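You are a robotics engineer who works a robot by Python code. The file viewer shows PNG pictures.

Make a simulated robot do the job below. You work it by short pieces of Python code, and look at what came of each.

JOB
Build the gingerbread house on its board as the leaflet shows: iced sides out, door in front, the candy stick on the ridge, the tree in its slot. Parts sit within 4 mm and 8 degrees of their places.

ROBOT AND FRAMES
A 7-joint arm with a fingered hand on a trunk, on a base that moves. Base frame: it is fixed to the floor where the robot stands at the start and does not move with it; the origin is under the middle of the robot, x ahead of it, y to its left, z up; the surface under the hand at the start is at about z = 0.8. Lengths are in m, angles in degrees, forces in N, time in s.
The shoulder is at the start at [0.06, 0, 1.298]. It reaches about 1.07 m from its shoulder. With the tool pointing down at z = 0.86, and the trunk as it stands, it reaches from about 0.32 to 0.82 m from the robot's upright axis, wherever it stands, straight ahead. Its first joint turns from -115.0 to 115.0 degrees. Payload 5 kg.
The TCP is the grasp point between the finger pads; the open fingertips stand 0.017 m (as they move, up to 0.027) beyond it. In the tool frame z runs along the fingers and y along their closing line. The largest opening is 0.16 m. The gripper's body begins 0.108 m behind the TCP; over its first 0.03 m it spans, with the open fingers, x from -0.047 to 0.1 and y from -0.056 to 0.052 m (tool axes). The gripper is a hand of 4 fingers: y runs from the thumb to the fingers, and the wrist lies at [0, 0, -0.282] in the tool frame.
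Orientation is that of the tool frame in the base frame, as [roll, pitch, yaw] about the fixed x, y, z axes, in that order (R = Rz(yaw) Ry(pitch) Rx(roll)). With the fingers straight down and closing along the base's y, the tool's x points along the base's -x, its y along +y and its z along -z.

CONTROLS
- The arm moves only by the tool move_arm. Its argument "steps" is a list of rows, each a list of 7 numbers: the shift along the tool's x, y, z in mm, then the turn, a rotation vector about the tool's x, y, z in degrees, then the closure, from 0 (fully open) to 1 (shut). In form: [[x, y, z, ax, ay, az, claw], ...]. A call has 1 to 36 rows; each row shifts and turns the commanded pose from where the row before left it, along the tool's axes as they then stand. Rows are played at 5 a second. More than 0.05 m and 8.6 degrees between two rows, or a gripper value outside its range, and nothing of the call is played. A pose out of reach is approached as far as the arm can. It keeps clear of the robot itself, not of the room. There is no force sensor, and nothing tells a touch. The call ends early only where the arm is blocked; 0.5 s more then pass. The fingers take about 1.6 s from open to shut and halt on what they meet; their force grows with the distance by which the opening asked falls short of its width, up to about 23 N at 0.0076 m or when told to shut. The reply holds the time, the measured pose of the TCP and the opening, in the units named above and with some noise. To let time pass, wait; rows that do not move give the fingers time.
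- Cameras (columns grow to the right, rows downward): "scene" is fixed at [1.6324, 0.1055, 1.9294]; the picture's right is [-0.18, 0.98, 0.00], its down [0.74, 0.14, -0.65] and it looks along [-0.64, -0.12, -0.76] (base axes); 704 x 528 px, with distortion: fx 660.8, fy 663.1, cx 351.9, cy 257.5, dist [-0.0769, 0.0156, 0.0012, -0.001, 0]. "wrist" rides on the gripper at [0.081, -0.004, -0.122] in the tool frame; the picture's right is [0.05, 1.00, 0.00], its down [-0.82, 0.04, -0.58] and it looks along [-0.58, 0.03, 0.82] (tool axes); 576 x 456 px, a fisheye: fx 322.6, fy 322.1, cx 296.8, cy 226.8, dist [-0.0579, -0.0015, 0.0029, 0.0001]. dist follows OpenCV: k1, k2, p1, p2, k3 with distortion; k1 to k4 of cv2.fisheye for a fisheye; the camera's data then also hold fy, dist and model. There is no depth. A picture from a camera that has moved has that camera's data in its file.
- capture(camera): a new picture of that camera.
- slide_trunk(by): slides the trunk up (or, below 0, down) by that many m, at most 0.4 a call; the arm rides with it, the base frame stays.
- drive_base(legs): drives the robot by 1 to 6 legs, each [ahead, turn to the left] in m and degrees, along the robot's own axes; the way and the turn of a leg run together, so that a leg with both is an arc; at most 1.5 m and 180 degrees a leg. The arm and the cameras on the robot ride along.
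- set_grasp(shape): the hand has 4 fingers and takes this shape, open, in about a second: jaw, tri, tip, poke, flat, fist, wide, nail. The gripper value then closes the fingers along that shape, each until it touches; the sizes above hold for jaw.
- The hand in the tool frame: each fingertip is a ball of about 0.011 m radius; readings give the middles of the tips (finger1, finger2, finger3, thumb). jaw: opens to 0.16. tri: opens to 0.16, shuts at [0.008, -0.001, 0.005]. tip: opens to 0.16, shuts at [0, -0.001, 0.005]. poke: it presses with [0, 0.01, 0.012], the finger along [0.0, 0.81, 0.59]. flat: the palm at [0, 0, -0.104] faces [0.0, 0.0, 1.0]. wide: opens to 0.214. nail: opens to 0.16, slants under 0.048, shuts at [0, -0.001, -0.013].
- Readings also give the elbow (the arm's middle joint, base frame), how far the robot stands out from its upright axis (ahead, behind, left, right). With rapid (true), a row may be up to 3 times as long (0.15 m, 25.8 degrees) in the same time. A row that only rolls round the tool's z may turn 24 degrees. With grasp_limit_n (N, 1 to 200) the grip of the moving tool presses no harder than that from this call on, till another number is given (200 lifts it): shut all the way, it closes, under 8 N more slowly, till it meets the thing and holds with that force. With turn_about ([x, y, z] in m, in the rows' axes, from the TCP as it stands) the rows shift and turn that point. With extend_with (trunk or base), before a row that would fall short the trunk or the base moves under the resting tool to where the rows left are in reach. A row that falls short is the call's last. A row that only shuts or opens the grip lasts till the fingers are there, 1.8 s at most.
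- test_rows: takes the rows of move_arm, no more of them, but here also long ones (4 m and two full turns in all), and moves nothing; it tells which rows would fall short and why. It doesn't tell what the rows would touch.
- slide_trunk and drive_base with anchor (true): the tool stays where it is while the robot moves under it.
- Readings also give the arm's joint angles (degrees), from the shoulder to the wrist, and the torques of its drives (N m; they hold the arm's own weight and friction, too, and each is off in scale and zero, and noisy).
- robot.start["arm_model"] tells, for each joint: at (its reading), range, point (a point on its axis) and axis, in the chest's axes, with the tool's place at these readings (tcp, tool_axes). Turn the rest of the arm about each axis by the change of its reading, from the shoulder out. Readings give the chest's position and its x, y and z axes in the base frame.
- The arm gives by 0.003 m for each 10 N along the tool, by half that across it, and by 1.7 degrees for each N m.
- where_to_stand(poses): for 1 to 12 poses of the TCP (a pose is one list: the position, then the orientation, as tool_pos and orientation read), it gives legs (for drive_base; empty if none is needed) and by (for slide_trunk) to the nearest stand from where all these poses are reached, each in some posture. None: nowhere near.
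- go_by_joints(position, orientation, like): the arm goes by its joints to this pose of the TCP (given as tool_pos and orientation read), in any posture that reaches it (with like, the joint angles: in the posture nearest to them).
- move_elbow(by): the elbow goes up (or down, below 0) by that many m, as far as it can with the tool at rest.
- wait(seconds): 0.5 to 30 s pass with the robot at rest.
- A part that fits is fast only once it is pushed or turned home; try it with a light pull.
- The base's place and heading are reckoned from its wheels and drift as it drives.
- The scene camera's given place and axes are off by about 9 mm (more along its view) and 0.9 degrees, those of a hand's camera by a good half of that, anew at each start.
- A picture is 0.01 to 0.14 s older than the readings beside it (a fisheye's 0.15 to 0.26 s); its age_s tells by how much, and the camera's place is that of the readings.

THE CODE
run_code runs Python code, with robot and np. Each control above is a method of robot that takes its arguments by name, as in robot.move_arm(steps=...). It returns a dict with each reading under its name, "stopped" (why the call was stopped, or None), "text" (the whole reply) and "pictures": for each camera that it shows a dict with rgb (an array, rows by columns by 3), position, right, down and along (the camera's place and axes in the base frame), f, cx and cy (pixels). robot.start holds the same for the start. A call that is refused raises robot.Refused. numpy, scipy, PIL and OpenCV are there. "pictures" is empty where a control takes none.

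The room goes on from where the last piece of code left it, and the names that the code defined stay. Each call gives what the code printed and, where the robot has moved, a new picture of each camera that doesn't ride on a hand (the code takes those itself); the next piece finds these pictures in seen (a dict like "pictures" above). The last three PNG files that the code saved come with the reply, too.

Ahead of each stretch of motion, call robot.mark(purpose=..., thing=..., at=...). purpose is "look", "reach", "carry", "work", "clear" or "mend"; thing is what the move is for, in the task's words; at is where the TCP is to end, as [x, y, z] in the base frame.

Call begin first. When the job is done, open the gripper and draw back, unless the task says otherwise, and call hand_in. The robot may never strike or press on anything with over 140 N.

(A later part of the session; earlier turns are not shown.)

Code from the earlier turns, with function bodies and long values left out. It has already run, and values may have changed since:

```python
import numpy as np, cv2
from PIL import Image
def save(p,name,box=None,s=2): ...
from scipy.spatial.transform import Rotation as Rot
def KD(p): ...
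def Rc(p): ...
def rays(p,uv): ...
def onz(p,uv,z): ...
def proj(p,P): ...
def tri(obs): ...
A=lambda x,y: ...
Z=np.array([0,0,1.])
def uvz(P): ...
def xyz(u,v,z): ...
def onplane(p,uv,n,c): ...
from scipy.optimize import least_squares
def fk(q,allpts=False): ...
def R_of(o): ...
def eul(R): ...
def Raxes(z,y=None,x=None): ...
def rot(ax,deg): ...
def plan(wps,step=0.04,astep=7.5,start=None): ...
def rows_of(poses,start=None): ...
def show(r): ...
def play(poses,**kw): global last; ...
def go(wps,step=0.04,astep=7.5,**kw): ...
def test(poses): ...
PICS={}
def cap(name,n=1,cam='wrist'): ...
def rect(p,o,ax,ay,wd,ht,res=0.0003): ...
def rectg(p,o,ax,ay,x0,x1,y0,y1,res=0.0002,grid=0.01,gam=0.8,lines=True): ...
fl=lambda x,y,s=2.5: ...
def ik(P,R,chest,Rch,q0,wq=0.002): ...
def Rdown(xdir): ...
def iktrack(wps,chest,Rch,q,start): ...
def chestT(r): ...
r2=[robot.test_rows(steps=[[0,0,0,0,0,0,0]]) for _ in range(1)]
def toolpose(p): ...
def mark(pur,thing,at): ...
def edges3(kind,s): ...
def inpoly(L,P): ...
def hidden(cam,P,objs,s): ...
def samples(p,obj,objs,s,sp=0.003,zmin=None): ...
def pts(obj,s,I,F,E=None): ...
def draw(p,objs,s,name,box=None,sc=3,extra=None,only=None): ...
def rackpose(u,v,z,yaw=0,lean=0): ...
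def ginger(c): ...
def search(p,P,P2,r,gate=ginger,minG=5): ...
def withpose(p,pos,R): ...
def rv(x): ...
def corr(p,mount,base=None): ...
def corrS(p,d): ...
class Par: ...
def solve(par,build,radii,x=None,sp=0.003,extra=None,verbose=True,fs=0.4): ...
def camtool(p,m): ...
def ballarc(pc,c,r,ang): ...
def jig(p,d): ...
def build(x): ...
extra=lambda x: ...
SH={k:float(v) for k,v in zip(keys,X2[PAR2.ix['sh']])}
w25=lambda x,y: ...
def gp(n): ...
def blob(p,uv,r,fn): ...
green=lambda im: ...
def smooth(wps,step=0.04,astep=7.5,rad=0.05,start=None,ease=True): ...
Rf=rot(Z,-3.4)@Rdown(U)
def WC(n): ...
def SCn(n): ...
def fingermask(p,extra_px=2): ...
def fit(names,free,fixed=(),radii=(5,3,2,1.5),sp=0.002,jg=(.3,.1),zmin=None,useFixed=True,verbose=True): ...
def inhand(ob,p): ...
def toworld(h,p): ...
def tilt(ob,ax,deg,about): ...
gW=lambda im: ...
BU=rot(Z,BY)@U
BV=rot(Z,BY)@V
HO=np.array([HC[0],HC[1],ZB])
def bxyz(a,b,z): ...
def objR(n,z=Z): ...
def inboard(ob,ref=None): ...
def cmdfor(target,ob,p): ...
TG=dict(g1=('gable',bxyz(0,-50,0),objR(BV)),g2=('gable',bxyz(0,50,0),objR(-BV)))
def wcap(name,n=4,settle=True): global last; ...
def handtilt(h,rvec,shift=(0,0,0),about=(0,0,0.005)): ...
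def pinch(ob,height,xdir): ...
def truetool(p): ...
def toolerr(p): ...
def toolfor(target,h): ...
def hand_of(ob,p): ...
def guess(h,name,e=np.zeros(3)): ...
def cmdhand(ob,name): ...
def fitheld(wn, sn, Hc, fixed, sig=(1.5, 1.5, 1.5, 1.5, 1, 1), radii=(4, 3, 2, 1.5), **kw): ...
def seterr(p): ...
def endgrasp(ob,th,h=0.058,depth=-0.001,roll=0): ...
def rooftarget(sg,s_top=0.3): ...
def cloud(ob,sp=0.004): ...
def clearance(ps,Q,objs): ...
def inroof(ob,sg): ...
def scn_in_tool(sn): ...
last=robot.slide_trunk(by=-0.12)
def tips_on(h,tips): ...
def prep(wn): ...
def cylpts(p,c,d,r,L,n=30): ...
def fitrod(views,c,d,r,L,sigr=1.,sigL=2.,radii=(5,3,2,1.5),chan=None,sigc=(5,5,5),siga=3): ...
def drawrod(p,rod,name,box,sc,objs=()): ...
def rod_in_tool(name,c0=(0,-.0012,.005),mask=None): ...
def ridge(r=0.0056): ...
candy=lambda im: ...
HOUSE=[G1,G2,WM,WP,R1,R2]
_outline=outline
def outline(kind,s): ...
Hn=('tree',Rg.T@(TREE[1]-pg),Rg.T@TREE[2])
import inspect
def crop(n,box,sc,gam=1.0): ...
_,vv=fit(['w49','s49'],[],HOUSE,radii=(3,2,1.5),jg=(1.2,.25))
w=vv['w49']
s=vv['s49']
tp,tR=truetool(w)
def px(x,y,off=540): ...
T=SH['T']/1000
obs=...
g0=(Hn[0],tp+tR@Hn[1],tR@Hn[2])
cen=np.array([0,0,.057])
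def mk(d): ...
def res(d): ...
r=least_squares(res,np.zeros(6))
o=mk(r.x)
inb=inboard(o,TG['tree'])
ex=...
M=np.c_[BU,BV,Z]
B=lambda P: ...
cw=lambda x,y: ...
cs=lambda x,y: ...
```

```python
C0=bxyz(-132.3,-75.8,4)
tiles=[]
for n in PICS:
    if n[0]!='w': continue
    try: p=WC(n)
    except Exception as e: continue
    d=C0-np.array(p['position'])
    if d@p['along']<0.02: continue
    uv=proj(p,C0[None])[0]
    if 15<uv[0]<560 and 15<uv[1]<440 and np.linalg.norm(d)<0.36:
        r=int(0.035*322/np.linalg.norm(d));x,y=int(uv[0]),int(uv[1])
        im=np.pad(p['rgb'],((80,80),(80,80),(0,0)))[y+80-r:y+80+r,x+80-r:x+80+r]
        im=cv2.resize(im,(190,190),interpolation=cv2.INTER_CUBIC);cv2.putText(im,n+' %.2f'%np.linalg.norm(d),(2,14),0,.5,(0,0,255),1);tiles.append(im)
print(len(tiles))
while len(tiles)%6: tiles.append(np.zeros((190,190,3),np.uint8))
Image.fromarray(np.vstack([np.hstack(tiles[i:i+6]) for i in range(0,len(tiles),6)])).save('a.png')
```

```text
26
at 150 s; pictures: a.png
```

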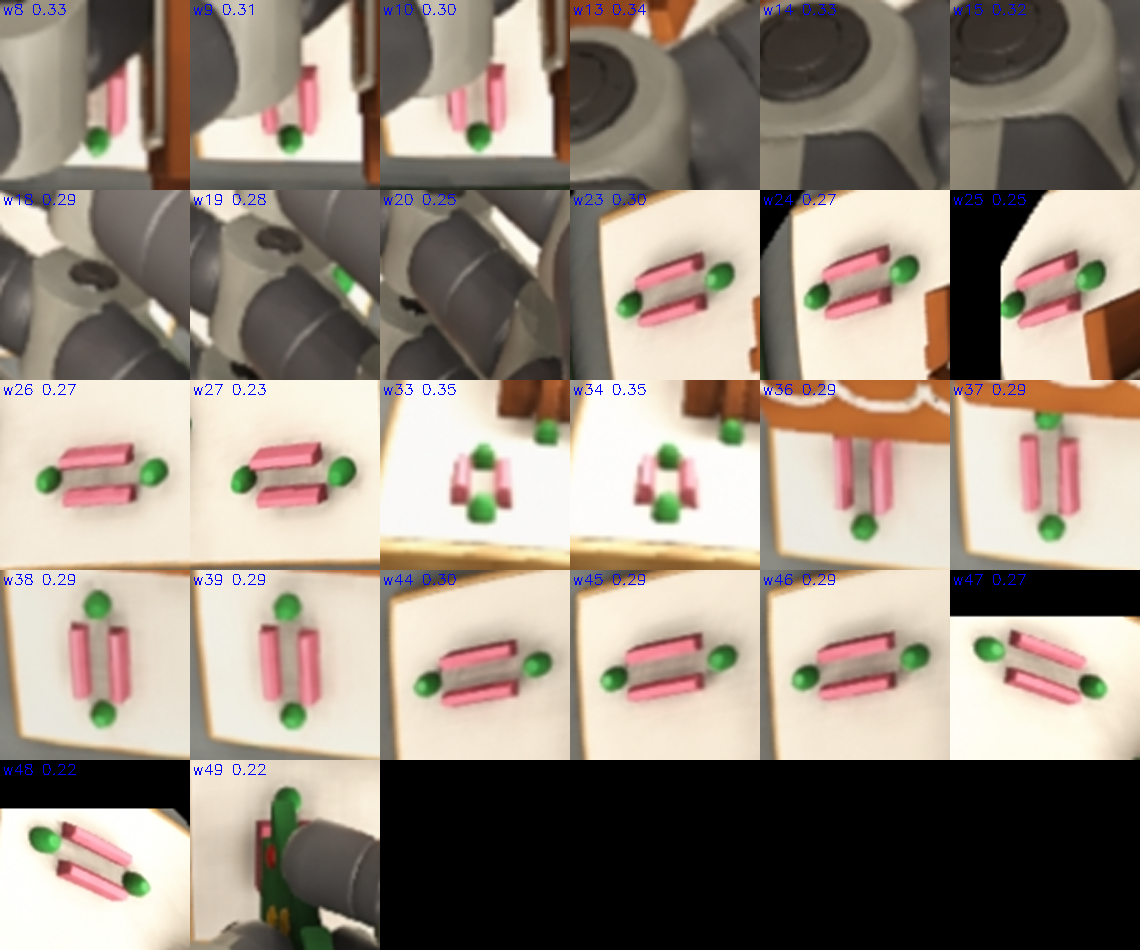

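```python
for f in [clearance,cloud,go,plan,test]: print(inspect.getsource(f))
# refine with scene points too
obsS=[((-.0325,0,.019),cs(557,660)),((-.0155,0,.066),cs(452,378))]
def res2(d):
    o=mk(d);P=np.array([q[0] for q in obsS])@o[2].T+o[1]
    return np.r_[res(d),(proj(s,P)-np.array([q[1] for q in obsS])).ravel()/0.5]
r2=least_squares(res2,r.x);print(r2.x.round(2),res2(r2.x).round(1));o=mk(r2.x);print(inboard(o,TG['tree']))
TT=('tree',bxyz(-132.5,-75.6,0),TG['tree'][2])
pf,Rf=cmdfor(TT,o,PICS['w49']);print(uvz(pf),uvz(Rf[:,2]),uvz(Rf[:,0]))
```

```text
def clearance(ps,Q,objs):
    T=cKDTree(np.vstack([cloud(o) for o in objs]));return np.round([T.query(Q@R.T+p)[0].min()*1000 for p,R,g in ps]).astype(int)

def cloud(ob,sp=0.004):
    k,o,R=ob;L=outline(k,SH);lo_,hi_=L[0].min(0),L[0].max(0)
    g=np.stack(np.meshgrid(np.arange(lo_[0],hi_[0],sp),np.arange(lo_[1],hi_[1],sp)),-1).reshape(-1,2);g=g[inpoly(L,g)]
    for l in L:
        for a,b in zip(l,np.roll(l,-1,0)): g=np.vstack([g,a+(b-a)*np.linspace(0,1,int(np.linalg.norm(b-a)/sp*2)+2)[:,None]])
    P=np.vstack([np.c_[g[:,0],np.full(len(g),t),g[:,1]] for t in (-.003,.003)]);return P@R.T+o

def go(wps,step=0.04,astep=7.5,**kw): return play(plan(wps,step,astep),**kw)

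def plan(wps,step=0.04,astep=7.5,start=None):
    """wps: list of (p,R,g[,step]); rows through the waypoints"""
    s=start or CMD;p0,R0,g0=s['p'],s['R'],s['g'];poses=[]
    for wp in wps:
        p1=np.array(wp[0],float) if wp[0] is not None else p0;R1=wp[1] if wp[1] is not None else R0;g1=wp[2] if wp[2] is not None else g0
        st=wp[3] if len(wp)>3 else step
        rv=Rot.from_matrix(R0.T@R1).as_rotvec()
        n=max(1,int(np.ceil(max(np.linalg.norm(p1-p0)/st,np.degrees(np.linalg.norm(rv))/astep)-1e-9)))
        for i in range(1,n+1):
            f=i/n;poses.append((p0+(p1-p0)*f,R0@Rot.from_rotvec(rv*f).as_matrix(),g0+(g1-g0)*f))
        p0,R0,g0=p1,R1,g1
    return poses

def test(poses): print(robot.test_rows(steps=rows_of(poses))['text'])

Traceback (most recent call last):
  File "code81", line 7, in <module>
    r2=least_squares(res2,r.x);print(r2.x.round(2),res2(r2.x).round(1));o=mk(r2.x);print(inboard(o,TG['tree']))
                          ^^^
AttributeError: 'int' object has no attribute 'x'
at 150 s; pictures: none, as the robot has not moved
```

```python
r2=least_squares(res2,np.zeros(6));print(r2.x.round(2),res2(r2.x).round(1));o=mk(r2.x);print(inboard(o,TG['tree']))
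TT=('tree',bxyz(-132.5,-75.6,0),TG['tree'][2])
pf,Rf=cmdfor(TT,o,PICS['w49']);print(uvz(pf),uvz(Rf[:,2]),uvz(Rf[:,0]))
# hand extents in tool frame (closed, and opened a little), checked against house and leaflet stand
def handpts(op):
    Q=[]
    for x in (-.03,0,.03):
        for y,z in [(.012+op,.006),(.03+op,-.012),(.05+op*.7,-.04),(.055+op*.3,-.09)]: Q.append((x,y,z))
    for y,z in [(-.013-op,.004),(-.035-op,-.015),(-.06-op*.7,-.05),(-.055,-.11)]: Q.append((0,y,z))
    return np.array(Q)
for op in (0,.015):
    print('finger axis to house',clearance([(pf,Rf,1)],handpts(op),HOUSE))
for nm,q in dict(thumbknuckle=(0,-.075,-.05),body=(0,-.06,-.14),cam=(.1,-.03,-.13),wrist=(0,-.06,-.282)).items(): print(nm,uvz(pf+Rf@np.array(q)).round(3))
psT=plan([(pf+Z*0.012,Rf,1.0,0.006)],astep=4)
test(psT+plan([(pf,Rf,1.0),(pf+Z*.12,Rf,.85)],start=dict(p=pf+Z*.012,R=Rf,g=1.)))
print(len(psT))
```

```text
[-1.09  1.53  0.73 -7.88 -0.54 -0.67] [-0.6 -0.6  0.3 -1.6  0.4  1.4  0.1  0.4 -0.3  0.9  1.   0.7 -0.2 -1.4 -0.7  0.8  0.5 -0.5 -0.3 -0.2  1.5 -0.5  0.6 -1.9]
at [-132.3  -81.8   22.6] off [ 0.8 -6.8 22.6] turn [ 7.82 -0.45 -0.45]
[0.5364 0.6304 0.8796] [-0.0034  0.205  -0.9788] [0.9986 0.0516 0.0073]
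finger axis to house [28]
finger axis to house [27]
thumbknuckle [0.54  0.547 0.913]
body [0.54  0.543 1.004]
cam [0.638 0.58  1.001]
wrist [0.541 0.514 1.143]
every row is in reach
fingertips at the last pose, as now bent (base frame): [[0.849, -0.005, 0.997], [0.834, -0.032, 0.995], [0.808, -0.048, 0.997], [0.816, -0.014, 0.995]]
2
at 150 s; pictures: scene
```

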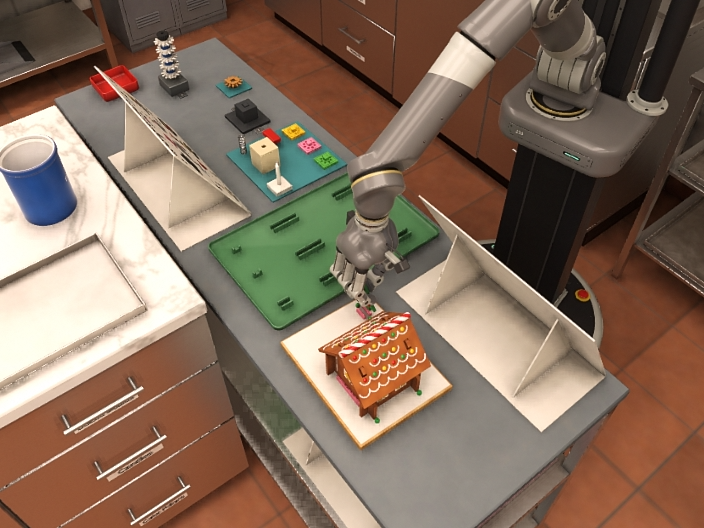

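```python
print(proj(s,np.array([xyz(.53,.49,1.06)])))
mark('carry','tree',pf)
play(plan([(pf+Z*0.012,Rf,1.0,0.004)],astep=3))
wcap('w50'); cap('s50',4,'scene')
seterr(w)
prep('w50')
_,vv=fit(['w50','s50'],[],HOUSE,radii=(3,2,1.5),jg=(1.2,.25))
w2=vv['w50'];s2=vv['s50'];toolerr(w2)
Hh=('tree',tR.T@(o[1]-tp),tR.T@o[2])
tp2,tR2=truetool(w2);o2=('tree',tp2+tR2@Hh[1],tR2@Hh[2]);print(inboard(o2,TT));print(PICS['w50']['tips'])
ex=np.array([bxyz(a,-75.7+b,z) for a in np.arange(-145,-119,1.) for b in (-4.2,4.2) for z in (4,)]+[bxyz(-154.5,-75.7,4.4),bxyz(-110.2,-75.7,4.4)])
draw(w2,[o2],SH,'a.png',(240,100,350,270),6,ex)
draw(s2,[o2],SH,'b.png',(340,270,400,330),16,ex)
```

```text
[[420.6791 197.2979]]
t 150.8 pos [0.8246, -0.0235, 0.8909] uvz [0.5335 0.6292 0.8909] ori [168.2, -0.2, 45.2] w 0.0001 stopped None
  q [-3.3, 37.9, -15.1, 107.6, 11.9, 28.8, -16.4] tq [0.46, -23.76, -3.71, -8.28, 0.2, -0.41, 0.21]
  err mm [-2.8753 -1.3086 -0.6535] deg [-0.1397  0.1698  0.0876]
w50 tool [0.5348 0.6284 0.8907] minus cmd mm [-1.5983 -2.0661 -0.8732] deg [ 0.0764 -0.1209 -0.0536] w 0.0001
view 0 208 med 0.15; view 1 1265 med 0.18; 
  w50 [-0.28  0.17 -0.98 -0.01  0.01 -0.06] sd [0.06 0.14 0.49 0.11 0.14 0.06]
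  s50 [-0.14 -0.11  0.05  0.01 -0.   -0.  ] sd [0.17 0.09 0.24 0.02 0.02 0.02]
true tool minus cmd [-1.9323 -1.8309 -1.1324] [-0.0663  0.0864  0.1481]
at [-132.6  -76.    11.2] off [-0.1 -0.4 11.2] turn [-0.    0.01 -0.07]
[[ 0.0299  0.0036  0.0043]
 [ 0.0001  0.0128  0.0082]
 [-0.0299  0.0052  0.0039]
 [-0.0007 -0.0137  0.0044]]
at 151 s; pictures: scene, a.png, b.png
```

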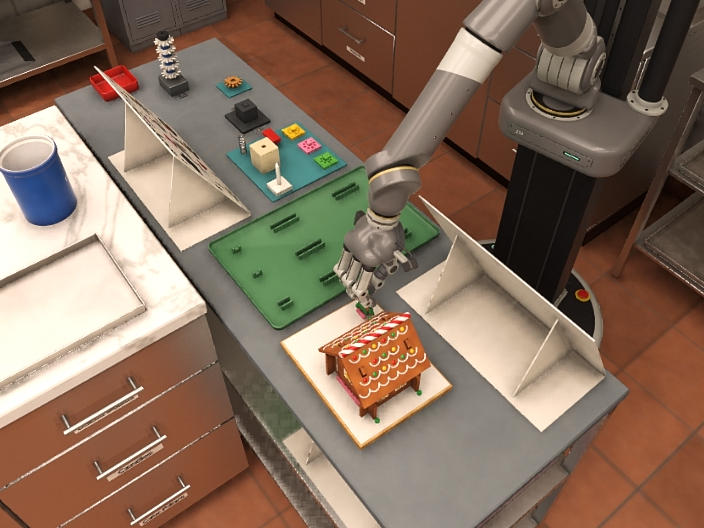

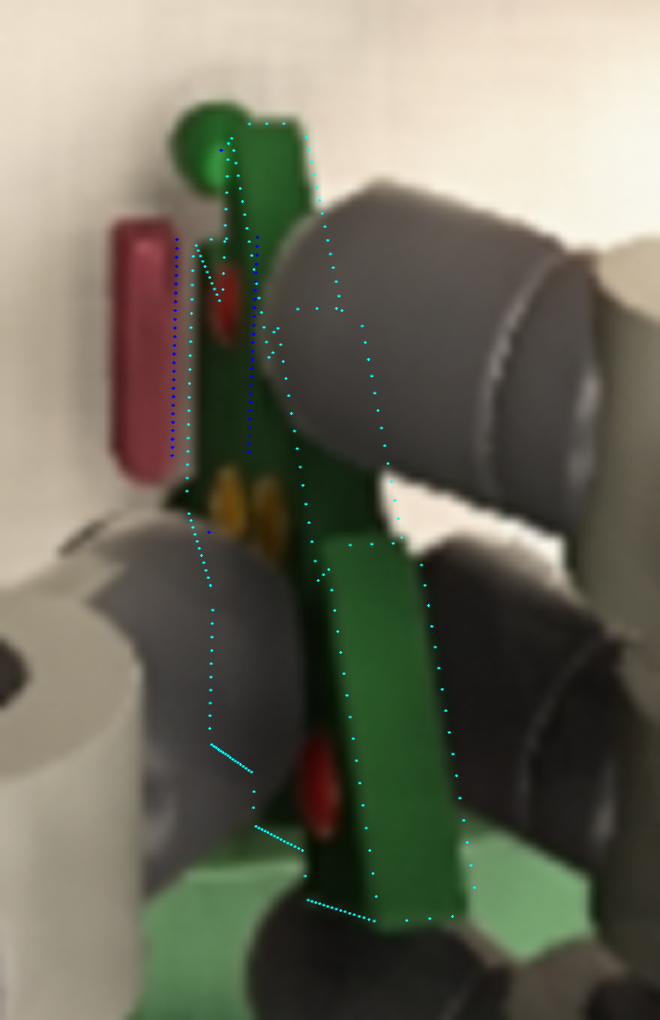

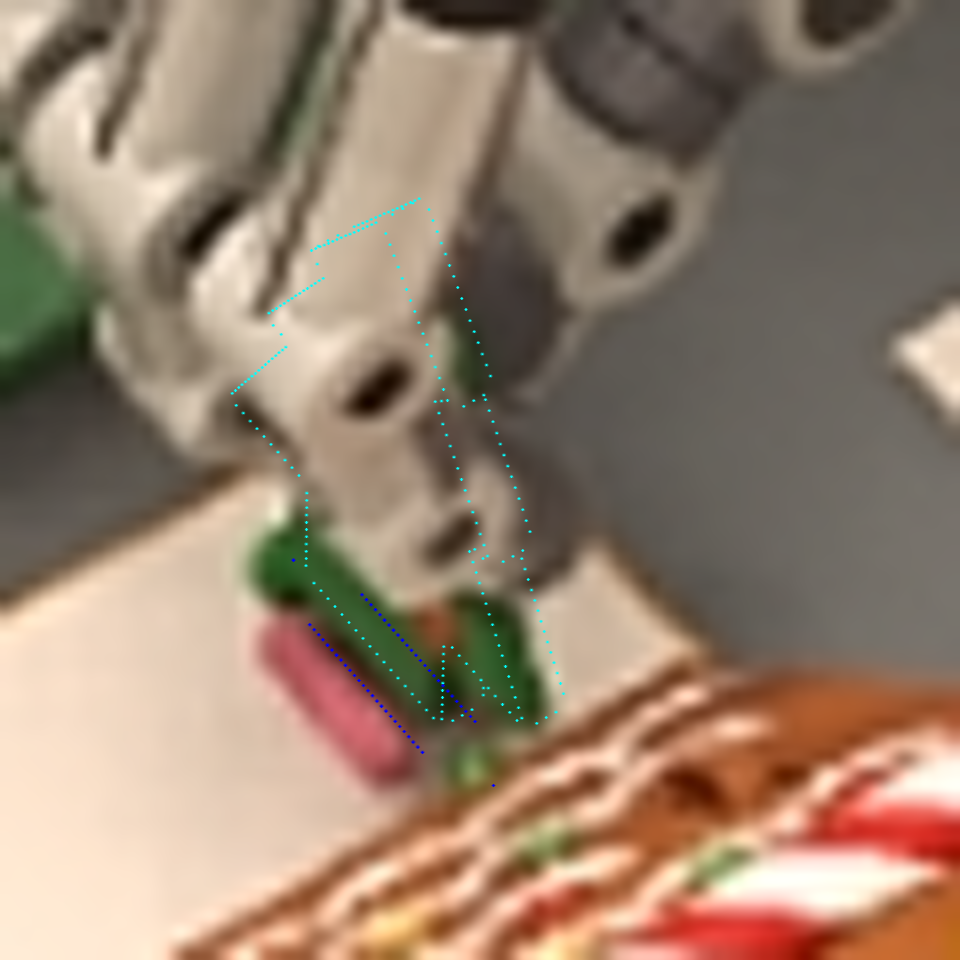

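```python
pf2=pf-BV*0.0004+Z*0.0003
mark('carry','tree',pf2)
play(plan([(pf2,Rf,1.0,0.004)]))
wcap('w51'); cap('s51',4,'scene')
seterr(w2)
prep('w51')
_,vv=fit(['w51','s51'],[],HOUSE,radii=(3,2,1.5),jg=(1.2,.25))
w3=vv['w51'];s3=vv['s51'];toolerr(w3)
tp3,tR3=truetool(w3);o3=('tree',tp3+tR3@Hh[1],tR3@Hh[2]);print(inboard(o3,TT));print(PICS['w51']['tips'],last['joint torques'])
draw(w3,[o3],SH,'a.png',(240,100,350,270),6,ex)
draw(s3,[o3],SH,'b.png',(340,270,400,330),16,ex)
Image.fromarray(np.hstack([crop('w50',(250,100,340,270),6,.6),crop('w51',(250,100,340,270),6,.6)])).save('c.png')
```

```text
t 152.2 pos [0.8249, -0.0211, 0.8811] uvz [0.5355 0.6278 0.8811] ori [168.1, -0.3, 45.1] w 0.0001 stopped None
  q [-2.9, 38.8, -14.5, 107.7, 12.6, 27.4, -16.4] tq [0.56, -23.58, -2.92, -7.16, 0.24, -0.33, 0.22]
  err mm [-2.2942  0.8067  1.2465] deg [-0.1392  0.0285 -0.013 ]
w51 tool [0.5341 0.6275 0.8823] minus cmd mm [-2.3337 -2.518   2.4726] deg [ 0.0313 -0.1395  0.0553] w 0.0
view 0 198 med 0.15; view 1 1253 med 0.18; 
  w51 [-0.33  0.19  0.93 -0.04 -0.19 -0.  ] sd [0.06 0.12 0.33 0.1  0.11 0.06]
  s51 [-0.13 -0.1   0.05  0.01 -0.   -0.  ] sd [0.17 0.09 0.24 0.02 0.02 0.02]
true tool minus cmd [-2.0136 -2.2086 -0.204 ] [-0.2327  0.1833  0.1479]
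at [-132.6  -76.6    0.5] off [-0.1 -1.   0.5] turn [-0.16  0.12 -0.07]
[[ 0.0299  0.0036  0.0043]
 [ 0.0001  0.0128  0.0082]
 [-0.0299  0.0052  0.0039]
 [-0.0007 -0.0137  0.0044]] [-0.05, -23.26, -3.0, -7.36, 0.11, -0.19, 0.17]
at 153 s; pictures: scene, a.png, b.png, c.png
```

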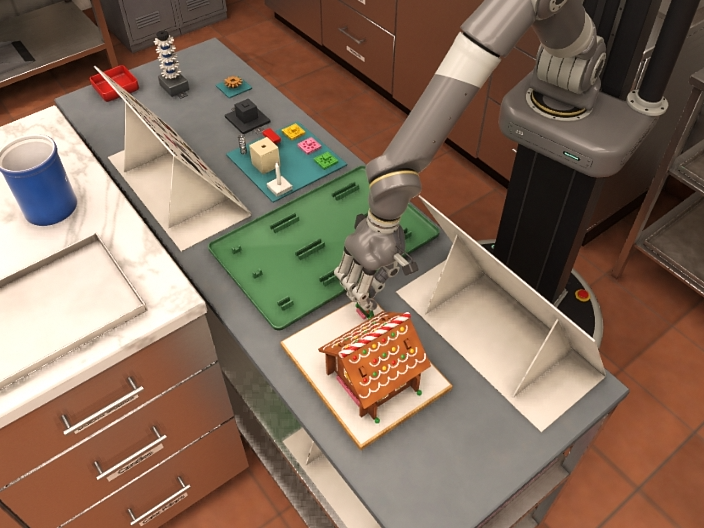

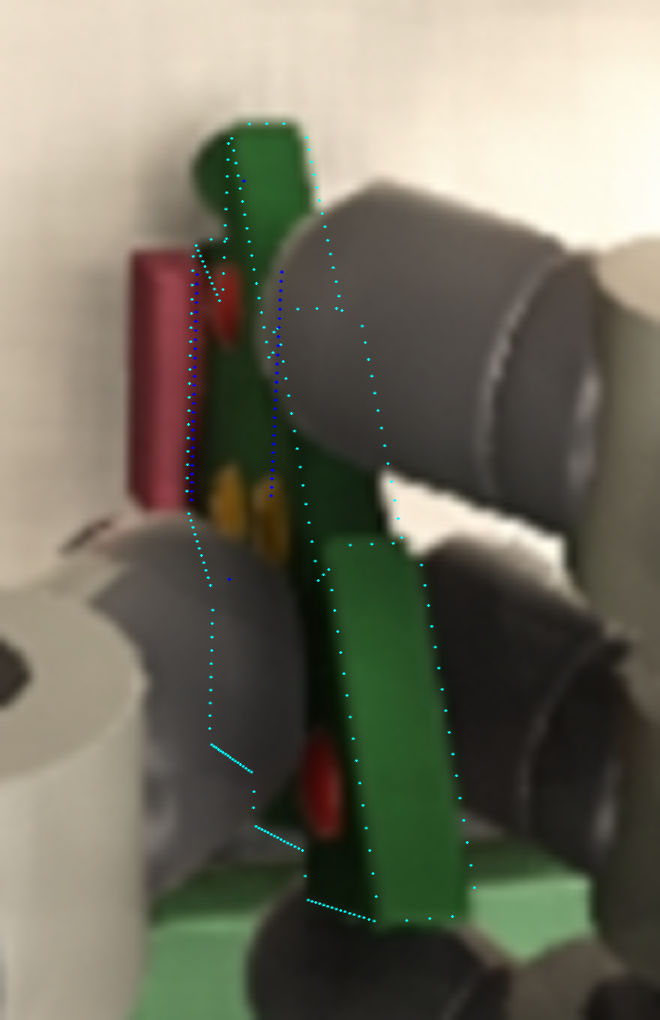

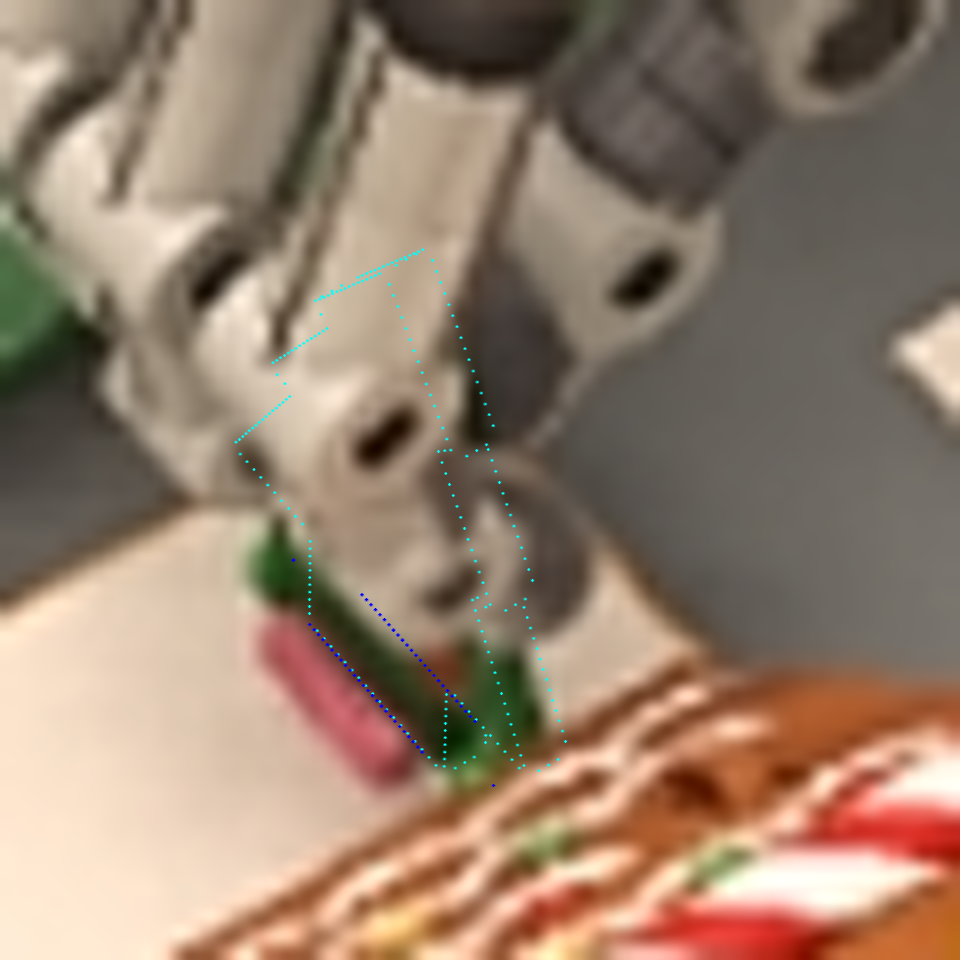

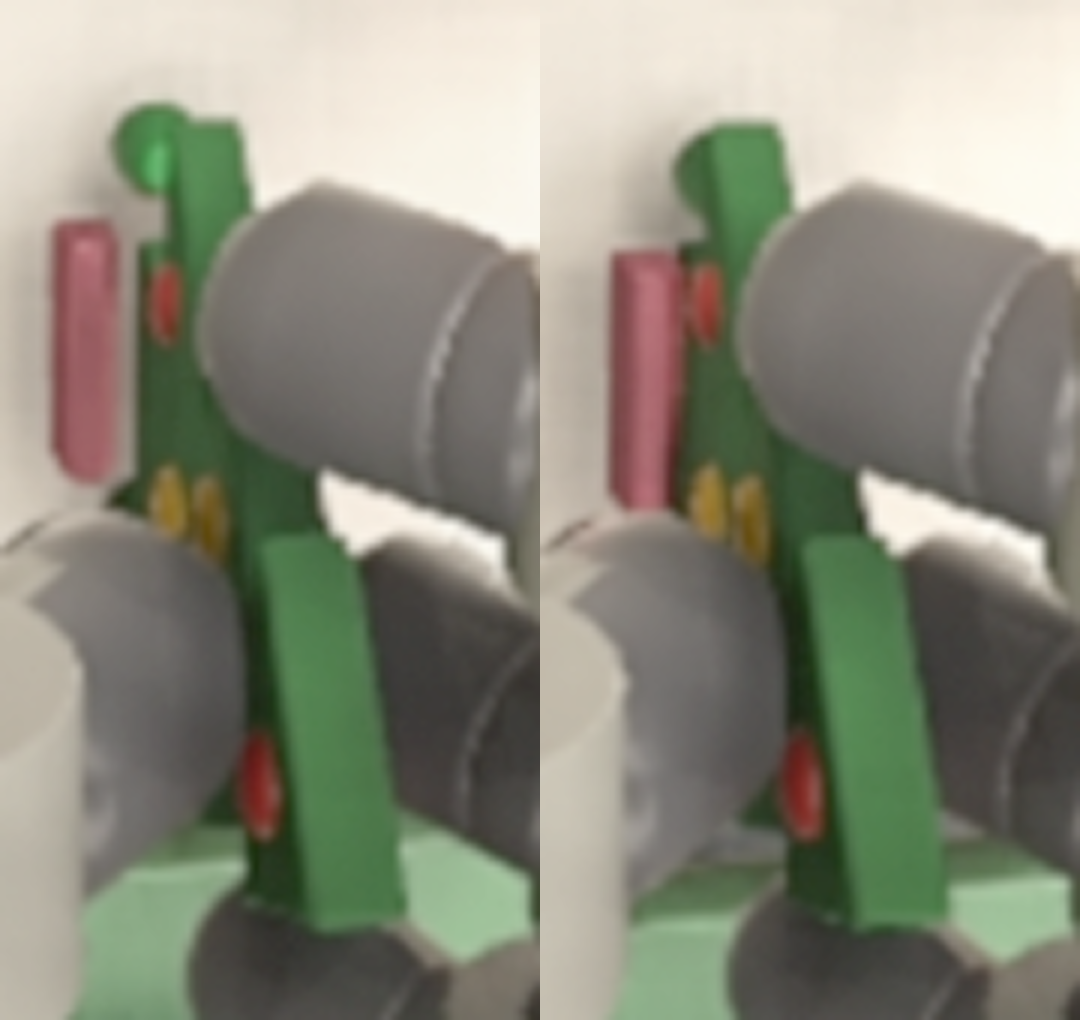

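```python
pf3=pf2-Z*0.0005
mark('clear','tree',pf3)
play([(pf3,Rf,0.96),(pf3,Rf,0.91),(pf3,Rf,0.84)])
wcap('w52'); cap('s52',4,'scene')
print(last['fingertips'])
seterr(w3)
prep('w52')
_,vv=fit(['w52','s52'],[],HOUSE,radii=(3,2,1.5),jg=(1.2,.25))
w4=vv['w52'];s4=vv['s52'];toolerr(w4)
T0=('tree',bxyz(-132.6,-75.9,0),TT[2])
draw(w4,[T0],SH,'a.png',(220,100,380,290),5,ex)
draw(s4,[T0],SH,'b.png',(340,270,400,330),16,ex)
```

```text
t 154.7 pos [0.8241, -0.0234, 0.8797] uvz [0.5333 0.6287 0.8797] ori [168.2, -0.3, 45.2] w 0.0341 stopped None
  q [-2.8, 39.1, -14.4, 107.6, 12.7, 27.4, -16.5] tq [0.23, -24.35, -2.88, -8.32, 0.11, -0.37, 0.15]
  err mm [-3.0942 -1.4933  0.3465] deg [-0.0688  0.0992  0.0876]
w52 tool [0.5349 0.6276 0.8796] minus cmd mm [-1.5369 -2.4164  0.2195] deg [ 0.1305 -0.1323  0.094 ] w 0.0338
[[0.0306, 0.0276, 0.0062], [0.0008, 0.0278, 0.0072], [-0.0305, 0.0272, 0.0069], [0.0003, -0.0294, 0.0041]]
view 0 197 med 0.17; view 1 1258 med 0.17; 
  w52 [ 0.04 -0.73 -1.02  0.07  0.02 -0.  ] sd [0.06 0.12 0.35 0.1  0.11 0.06]
  s52 [-0.14 -0.11  0.02  0.01 -0.   -0.  ] sd [0.17 0.09 0.24 0.02 0.02 0.02]
true tool minus cmd [-2.53   -1.6867 -1.2217] [-0.1743  0.2185  0.1447]
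at 155 s; pictures: scene, a.png, b.png
```

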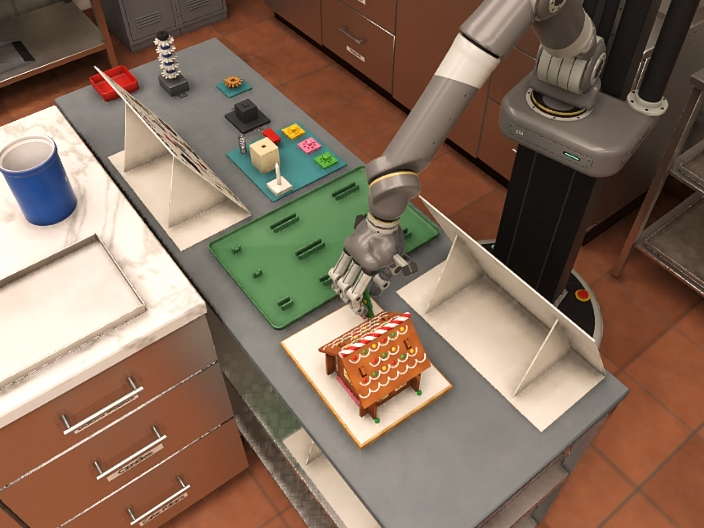

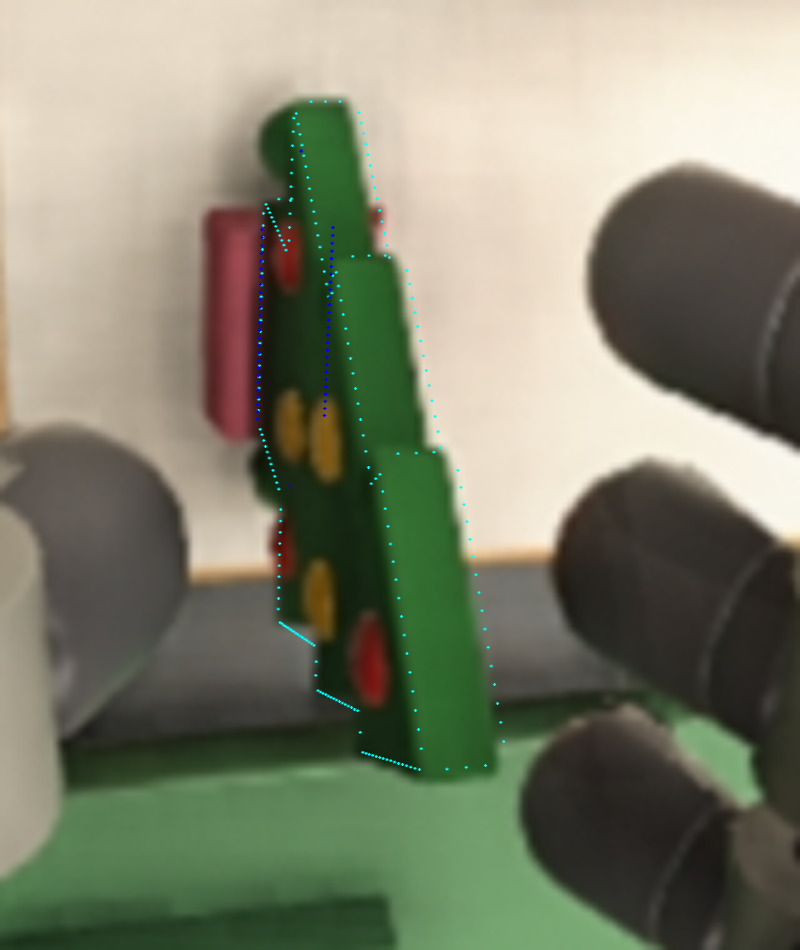

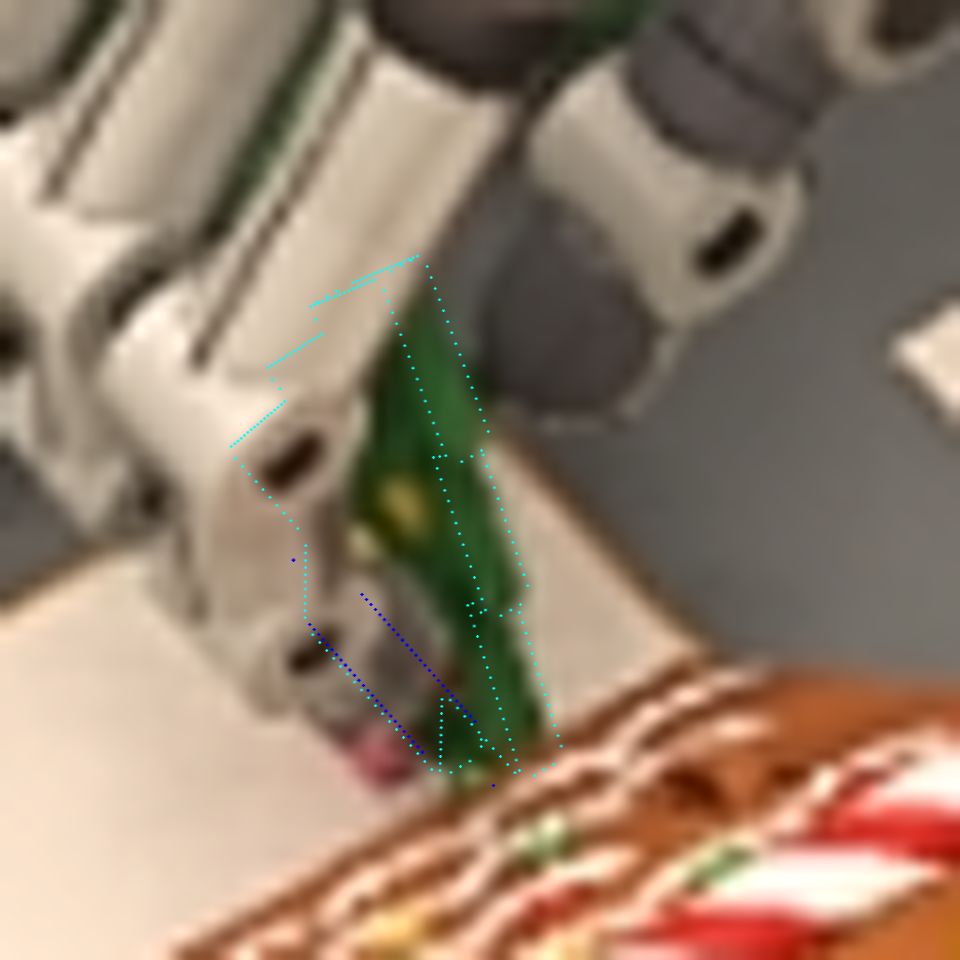

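```python
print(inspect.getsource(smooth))
pe=xyz(.47,.68,1.09);Re=Rdown(BU)
psE=smooth([(pf3+Z*0.09,Rf,0.82),(pe,Re,0.0)],0.025,0.03,6.0)
for q in psE: print(uvz(q[0]).round(3),round(q[2],2),uvz(q[1][:,2]).round(2))
test(psE)
```

```text
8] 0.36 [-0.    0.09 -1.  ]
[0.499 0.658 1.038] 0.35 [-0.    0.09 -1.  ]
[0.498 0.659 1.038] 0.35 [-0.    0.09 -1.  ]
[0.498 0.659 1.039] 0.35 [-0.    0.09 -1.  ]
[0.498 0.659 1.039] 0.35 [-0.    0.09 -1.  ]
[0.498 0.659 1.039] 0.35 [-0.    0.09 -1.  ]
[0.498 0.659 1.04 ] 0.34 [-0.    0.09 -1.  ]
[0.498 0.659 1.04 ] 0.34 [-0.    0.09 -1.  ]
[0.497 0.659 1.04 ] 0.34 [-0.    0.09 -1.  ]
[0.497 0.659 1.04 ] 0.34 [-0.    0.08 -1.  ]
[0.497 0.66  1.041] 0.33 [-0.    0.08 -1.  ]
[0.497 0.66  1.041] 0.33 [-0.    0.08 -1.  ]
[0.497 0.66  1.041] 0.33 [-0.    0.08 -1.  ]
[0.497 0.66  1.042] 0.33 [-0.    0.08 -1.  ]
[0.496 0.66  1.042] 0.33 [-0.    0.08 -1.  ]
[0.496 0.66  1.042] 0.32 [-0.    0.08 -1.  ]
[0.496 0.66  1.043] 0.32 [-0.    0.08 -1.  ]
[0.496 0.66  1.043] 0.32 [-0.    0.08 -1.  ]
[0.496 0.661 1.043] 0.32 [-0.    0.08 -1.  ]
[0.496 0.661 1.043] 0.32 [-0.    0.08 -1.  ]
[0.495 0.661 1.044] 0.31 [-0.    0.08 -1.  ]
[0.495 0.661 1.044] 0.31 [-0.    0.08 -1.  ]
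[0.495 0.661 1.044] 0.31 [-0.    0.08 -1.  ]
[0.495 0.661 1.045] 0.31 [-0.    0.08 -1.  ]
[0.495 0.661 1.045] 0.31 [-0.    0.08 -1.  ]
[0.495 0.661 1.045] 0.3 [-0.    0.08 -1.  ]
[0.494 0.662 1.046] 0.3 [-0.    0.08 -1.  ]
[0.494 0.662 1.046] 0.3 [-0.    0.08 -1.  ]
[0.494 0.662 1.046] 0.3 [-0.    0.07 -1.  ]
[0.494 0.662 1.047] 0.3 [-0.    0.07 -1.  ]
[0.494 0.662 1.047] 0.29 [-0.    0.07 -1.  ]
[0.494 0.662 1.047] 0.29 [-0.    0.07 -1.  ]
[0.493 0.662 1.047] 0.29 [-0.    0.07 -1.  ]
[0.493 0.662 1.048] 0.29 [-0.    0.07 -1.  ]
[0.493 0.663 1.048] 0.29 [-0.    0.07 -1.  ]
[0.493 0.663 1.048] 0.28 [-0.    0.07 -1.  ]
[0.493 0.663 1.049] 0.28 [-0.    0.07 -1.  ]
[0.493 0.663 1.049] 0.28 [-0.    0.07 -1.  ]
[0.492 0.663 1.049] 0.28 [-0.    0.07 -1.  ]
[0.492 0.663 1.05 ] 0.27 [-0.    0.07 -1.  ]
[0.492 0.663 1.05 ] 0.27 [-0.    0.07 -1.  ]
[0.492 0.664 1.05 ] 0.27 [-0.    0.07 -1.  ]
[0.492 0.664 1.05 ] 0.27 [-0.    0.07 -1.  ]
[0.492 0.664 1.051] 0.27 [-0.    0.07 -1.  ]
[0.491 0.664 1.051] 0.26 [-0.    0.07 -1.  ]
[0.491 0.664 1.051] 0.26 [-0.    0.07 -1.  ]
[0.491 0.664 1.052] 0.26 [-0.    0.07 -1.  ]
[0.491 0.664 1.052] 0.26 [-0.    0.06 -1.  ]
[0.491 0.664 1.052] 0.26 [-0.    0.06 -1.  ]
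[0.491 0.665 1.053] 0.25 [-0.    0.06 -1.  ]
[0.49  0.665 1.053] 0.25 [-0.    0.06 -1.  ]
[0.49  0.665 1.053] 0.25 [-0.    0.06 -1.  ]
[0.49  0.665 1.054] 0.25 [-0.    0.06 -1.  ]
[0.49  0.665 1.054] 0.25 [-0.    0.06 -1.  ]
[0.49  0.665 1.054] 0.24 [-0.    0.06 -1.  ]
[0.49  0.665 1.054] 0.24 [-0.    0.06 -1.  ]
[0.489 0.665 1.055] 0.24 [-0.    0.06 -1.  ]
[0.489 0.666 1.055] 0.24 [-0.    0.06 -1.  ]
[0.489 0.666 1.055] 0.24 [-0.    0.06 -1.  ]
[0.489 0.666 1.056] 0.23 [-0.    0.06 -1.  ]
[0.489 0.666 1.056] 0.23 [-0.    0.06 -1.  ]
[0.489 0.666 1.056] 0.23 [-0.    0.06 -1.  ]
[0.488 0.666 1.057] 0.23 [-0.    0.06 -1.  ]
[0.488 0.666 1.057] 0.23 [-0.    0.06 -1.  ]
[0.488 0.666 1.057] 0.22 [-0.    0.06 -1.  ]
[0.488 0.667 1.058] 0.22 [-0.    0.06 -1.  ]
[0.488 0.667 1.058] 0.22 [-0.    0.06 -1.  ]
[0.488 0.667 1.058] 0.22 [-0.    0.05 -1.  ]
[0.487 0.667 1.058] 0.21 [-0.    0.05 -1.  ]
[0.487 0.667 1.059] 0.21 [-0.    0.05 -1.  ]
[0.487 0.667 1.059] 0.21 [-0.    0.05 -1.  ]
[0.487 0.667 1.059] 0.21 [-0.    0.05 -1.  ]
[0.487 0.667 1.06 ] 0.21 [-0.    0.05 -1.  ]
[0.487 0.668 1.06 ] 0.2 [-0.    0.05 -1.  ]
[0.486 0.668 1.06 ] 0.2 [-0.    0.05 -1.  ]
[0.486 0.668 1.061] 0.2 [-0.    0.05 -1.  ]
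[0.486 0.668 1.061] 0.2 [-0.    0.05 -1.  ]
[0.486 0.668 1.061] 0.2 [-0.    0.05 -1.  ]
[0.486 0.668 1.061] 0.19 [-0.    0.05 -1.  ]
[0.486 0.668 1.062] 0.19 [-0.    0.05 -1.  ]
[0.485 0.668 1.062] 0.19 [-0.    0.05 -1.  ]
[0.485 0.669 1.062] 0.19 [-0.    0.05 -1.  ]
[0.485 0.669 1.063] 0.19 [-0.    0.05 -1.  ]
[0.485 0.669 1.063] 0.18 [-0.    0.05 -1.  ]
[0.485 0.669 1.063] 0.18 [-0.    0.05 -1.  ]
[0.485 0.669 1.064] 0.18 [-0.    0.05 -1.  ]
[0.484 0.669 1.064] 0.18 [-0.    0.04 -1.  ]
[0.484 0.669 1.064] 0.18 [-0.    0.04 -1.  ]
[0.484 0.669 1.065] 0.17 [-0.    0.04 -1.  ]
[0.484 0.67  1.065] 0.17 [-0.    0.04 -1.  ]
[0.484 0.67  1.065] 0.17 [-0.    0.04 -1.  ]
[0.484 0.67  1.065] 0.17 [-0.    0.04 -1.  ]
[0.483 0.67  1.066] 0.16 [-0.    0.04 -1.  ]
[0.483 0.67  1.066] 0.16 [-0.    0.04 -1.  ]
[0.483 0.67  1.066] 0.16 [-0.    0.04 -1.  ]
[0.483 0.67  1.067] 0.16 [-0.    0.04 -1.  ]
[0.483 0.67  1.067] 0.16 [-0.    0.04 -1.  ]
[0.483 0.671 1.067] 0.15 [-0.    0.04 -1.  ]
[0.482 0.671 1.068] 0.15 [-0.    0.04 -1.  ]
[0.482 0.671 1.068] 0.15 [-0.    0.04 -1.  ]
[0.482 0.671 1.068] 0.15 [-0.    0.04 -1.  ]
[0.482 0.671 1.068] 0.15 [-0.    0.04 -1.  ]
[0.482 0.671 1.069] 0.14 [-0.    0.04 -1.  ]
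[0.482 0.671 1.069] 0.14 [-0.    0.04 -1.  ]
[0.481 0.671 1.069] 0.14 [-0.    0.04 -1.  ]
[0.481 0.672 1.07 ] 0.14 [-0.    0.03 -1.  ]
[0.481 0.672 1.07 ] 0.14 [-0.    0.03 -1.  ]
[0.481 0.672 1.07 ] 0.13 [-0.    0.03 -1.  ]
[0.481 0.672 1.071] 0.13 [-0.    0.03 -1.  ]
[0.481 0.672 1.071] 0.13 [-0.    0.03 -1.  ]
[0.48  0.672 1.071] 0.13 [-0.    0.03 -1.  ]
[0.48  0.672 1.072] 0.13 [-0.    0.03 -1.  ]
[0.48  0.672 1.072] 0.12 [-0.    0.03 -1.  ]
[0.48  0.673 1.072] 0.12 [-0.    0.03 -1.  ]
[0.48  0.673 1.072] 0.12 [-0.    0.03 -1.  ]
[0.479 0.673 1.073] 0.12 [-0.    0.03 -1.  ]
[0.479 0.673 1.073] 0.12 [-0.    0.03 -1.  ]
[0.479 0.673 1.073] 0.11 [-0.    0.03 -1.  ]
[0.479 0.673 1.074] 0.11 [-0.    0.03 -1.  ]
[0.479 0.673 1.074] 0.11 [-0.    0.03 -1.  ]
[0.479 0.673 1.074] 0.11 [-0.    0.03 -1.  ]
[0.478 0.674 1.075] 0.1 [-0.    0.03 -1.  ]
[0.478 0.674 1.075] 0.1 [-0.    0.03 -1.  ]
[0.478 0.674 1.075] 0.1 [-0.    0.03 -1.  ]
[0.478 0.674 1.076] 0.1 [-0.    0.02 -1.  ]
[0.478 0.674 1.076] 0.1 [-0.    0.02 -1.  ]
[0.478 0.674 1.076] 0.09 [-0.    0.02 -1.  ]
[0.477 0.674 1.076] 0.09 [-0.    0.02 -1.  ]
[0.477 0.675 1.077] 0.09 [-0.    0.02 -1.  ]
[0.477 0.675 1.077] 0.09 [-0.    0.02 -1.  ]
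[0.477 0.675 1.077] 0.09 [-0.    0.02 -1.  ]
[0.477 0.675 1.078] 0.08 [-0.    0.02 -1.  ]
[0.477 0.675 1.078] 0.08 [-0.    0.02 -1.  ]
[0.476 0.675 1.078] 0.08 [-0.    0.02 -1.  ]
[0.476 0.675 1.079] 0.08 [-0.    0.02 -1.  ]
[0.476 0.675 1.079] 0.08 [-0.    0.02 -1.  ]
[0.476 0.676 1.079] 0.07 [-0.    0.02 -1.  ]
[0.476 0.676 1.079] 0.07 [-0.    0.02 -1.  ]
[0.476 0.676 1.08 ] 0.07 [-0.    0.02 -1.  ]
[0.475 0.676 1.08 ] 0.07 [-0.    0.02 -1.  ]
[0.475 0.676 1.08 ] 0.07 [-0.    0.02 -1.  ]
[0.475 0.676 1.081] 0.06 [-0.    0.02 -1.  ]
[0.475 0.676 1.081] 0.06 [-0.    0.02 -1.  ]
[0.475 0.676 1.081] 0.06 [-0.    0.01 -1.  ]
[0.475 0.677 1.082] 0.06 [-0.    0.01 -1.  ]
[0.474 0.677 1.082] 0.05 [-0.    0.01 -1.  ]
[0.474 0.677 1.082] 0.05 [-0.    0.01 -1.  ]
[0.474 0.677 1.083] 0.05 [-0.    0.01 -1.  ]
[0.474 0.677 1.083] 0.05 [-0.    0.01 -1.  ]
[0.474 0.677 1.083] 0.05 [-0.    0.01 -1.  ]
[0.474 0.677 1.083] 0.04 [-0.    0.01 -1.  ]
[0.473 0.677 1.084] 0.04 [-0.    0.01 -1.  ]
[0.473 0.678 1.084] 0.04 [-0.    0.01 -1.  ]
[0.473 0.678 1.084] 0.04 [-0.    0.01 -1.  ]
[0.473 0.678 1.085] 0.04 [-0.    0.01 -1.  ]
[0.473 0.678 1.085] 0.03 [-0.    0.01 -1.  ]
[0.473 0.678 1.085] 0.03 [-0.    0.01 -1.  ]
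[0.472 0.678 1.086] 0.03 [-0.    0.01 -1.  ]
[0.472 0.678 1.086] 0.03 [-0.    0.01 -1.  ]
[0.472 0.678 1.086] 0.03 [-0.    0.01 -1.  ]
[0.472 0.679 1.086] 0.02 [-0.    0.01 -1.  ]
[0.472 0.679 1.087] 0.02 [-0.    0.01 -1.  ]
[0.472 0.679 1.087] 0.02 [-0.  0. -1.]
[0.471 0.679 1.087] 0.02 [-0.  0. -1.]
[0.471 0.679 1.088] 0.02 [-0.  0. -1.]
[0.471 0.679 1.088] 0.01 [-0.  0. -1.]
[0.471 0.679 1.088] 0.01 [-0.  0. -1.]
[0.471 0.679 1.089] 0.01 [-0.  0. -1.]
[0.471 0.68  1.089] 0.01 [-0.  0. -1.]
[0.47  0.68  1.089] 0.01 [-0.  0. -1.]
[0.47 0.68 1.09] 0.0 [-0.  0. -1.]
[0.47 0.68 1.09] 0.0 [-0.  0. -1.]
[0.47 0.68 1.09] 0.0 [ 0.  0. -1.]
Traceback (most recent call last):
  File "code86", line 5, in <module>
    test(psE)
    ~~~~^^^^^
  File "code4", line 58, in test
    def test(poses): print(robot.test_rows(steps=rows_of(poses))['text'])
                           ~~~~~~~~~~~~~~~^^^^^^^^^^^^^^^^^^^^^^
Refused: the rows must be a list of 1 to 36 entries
at 155 s; pictures: none, as the robot has not moved
```

```python
psE=plan([(pf3+Z*0.015,Rf,0.83),(pf3+Z*0.07,Rf,0.80,0.03)])
p0=pf3+Z*0.07;c=pf3+Z*0.15
dr=Rot.from_matrix(Rf.T@Re).as_rotvec()
for f in np.linspace(0,1,7)[1:]:
    psE.append(((1-f)**2*p0+2*f*(1-f)*c+f*f*pe,Rf@Rot.from_rotvec(dr*f).as_matrix(),0.8*(1-f)))
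for q in psE: print(uvz(q[0]).round(3),round(q[2],2),uvz(q[1][:,2]).round(2))
test(psE)
```

```text
[0.536 0.63  0.894] 0.83 [-0.    0.2  -0.98]
[0.536 0.63  0.922] 0.81 [-0.    0.2  -0.98]
[0.536 0.63  0.949] 0.8 [-0.    0.2  -0.98]
[0.535 0.631 0.975] 0.67 [-0.    0.17 -0.99]
[0.529 0.636 1.001] 0.53 [-0.    0.14 -0.99]
[0.52  0.643 1.025] 0.4 [-0.    0.1  -0.99]
[0.507 0.652 1.047] 0.27 [-0.    0.07 -1.  ]
[0.49  0.665 1.069] 0.13 [-0.    0.03 -1.  ]
[0.47 0.68 1.09] 0.0 [-0. -0. -1.]
every row is in reach
fingertips at the last pose, as now bent (base frame): [[0.859, -0.104, 1.084], [0.837, -0.125, 1.084], [0.815, -0.146, 1.085], [0.796, -0.084, 1.087]]
at 155 s; pictures: scene
```

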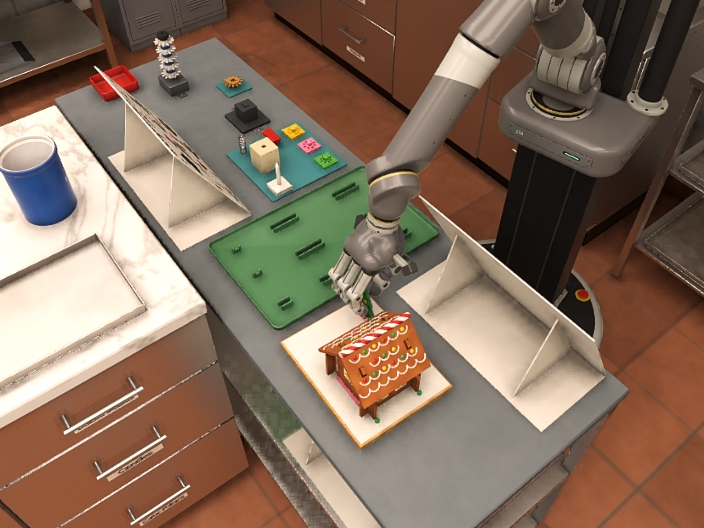

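```python
pe=xyz(.47,.70,1.09)
psE=plan([(pf3+Z*0.015,Rf,0.83),(pf3+Z*0.07,Rf,0.81,0.03)])
for f in np.linspace(0,1,7)[1:]:
    psE.append(((1-f)**2*p0+2*f*(1-f)*c+f*f*pe,Rf@Rot.from_rotvec(dr*f).as_matrix(),0.8*(1-f**1.5)))
mark('clear','tree',pe);play(psE)
wcap('w53'); cap('s53',6,'scene')
prep('w53')
_,vv=fit(['w53','s53'],[],HOUSE,radii=(4,3,2,1.5),jg=(1.5,.3))
w5=vv['w53'];s5=vv['s53']
draw(w5,[T0]+list(HOUSE),SH,'a.png',None,2)
draw(s5,[T0]+list(HOUSE),SH,'b.png',(270,265,470,455),5)
Image.fromarray(crop('s53',(270,265,470,455),5)).save('c.png')
```

```text
t 157.5 pos [0.8312, -0.1162, 1.0894] uvz [0.469  0.696  1.0894] ori [-180.0, -0.1, 44.9] w 0.1267 stopped None
  q [2.2, 38.7, -21.9, 71.9, -10.5, 85.5, -33.3] tq [-0.37, -27.5, -3.95, -11.2, 0.29, -0.01, 0.21]
  err mm [-3.6377  1.8935 -0.6   ] deg [ 0.0704 -0.071   0.2665]
w53 tool [0.4688 0.6968 1.09  ] minus cmd mm [-1.2234 -3.1664  0.0117] deg [-0.1596  0.0669  0.2121] w 0.2102
view 0 67 med 0.16; view 1 1255 med 0.19; 
  w53 [-0.49  1.11  0.14  0.4   0.04  0.06] sd [0.98 0.96 1.44 0.22 0.22 0.27]
  s53 [-0.13 -0.14  0.01  0.01 -0.   -0.  ] sd [0.17 0.09 0.24 0.02 0.02 0.02]
at 158 s; pictures: scene, a.png, b.png, c.png
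```

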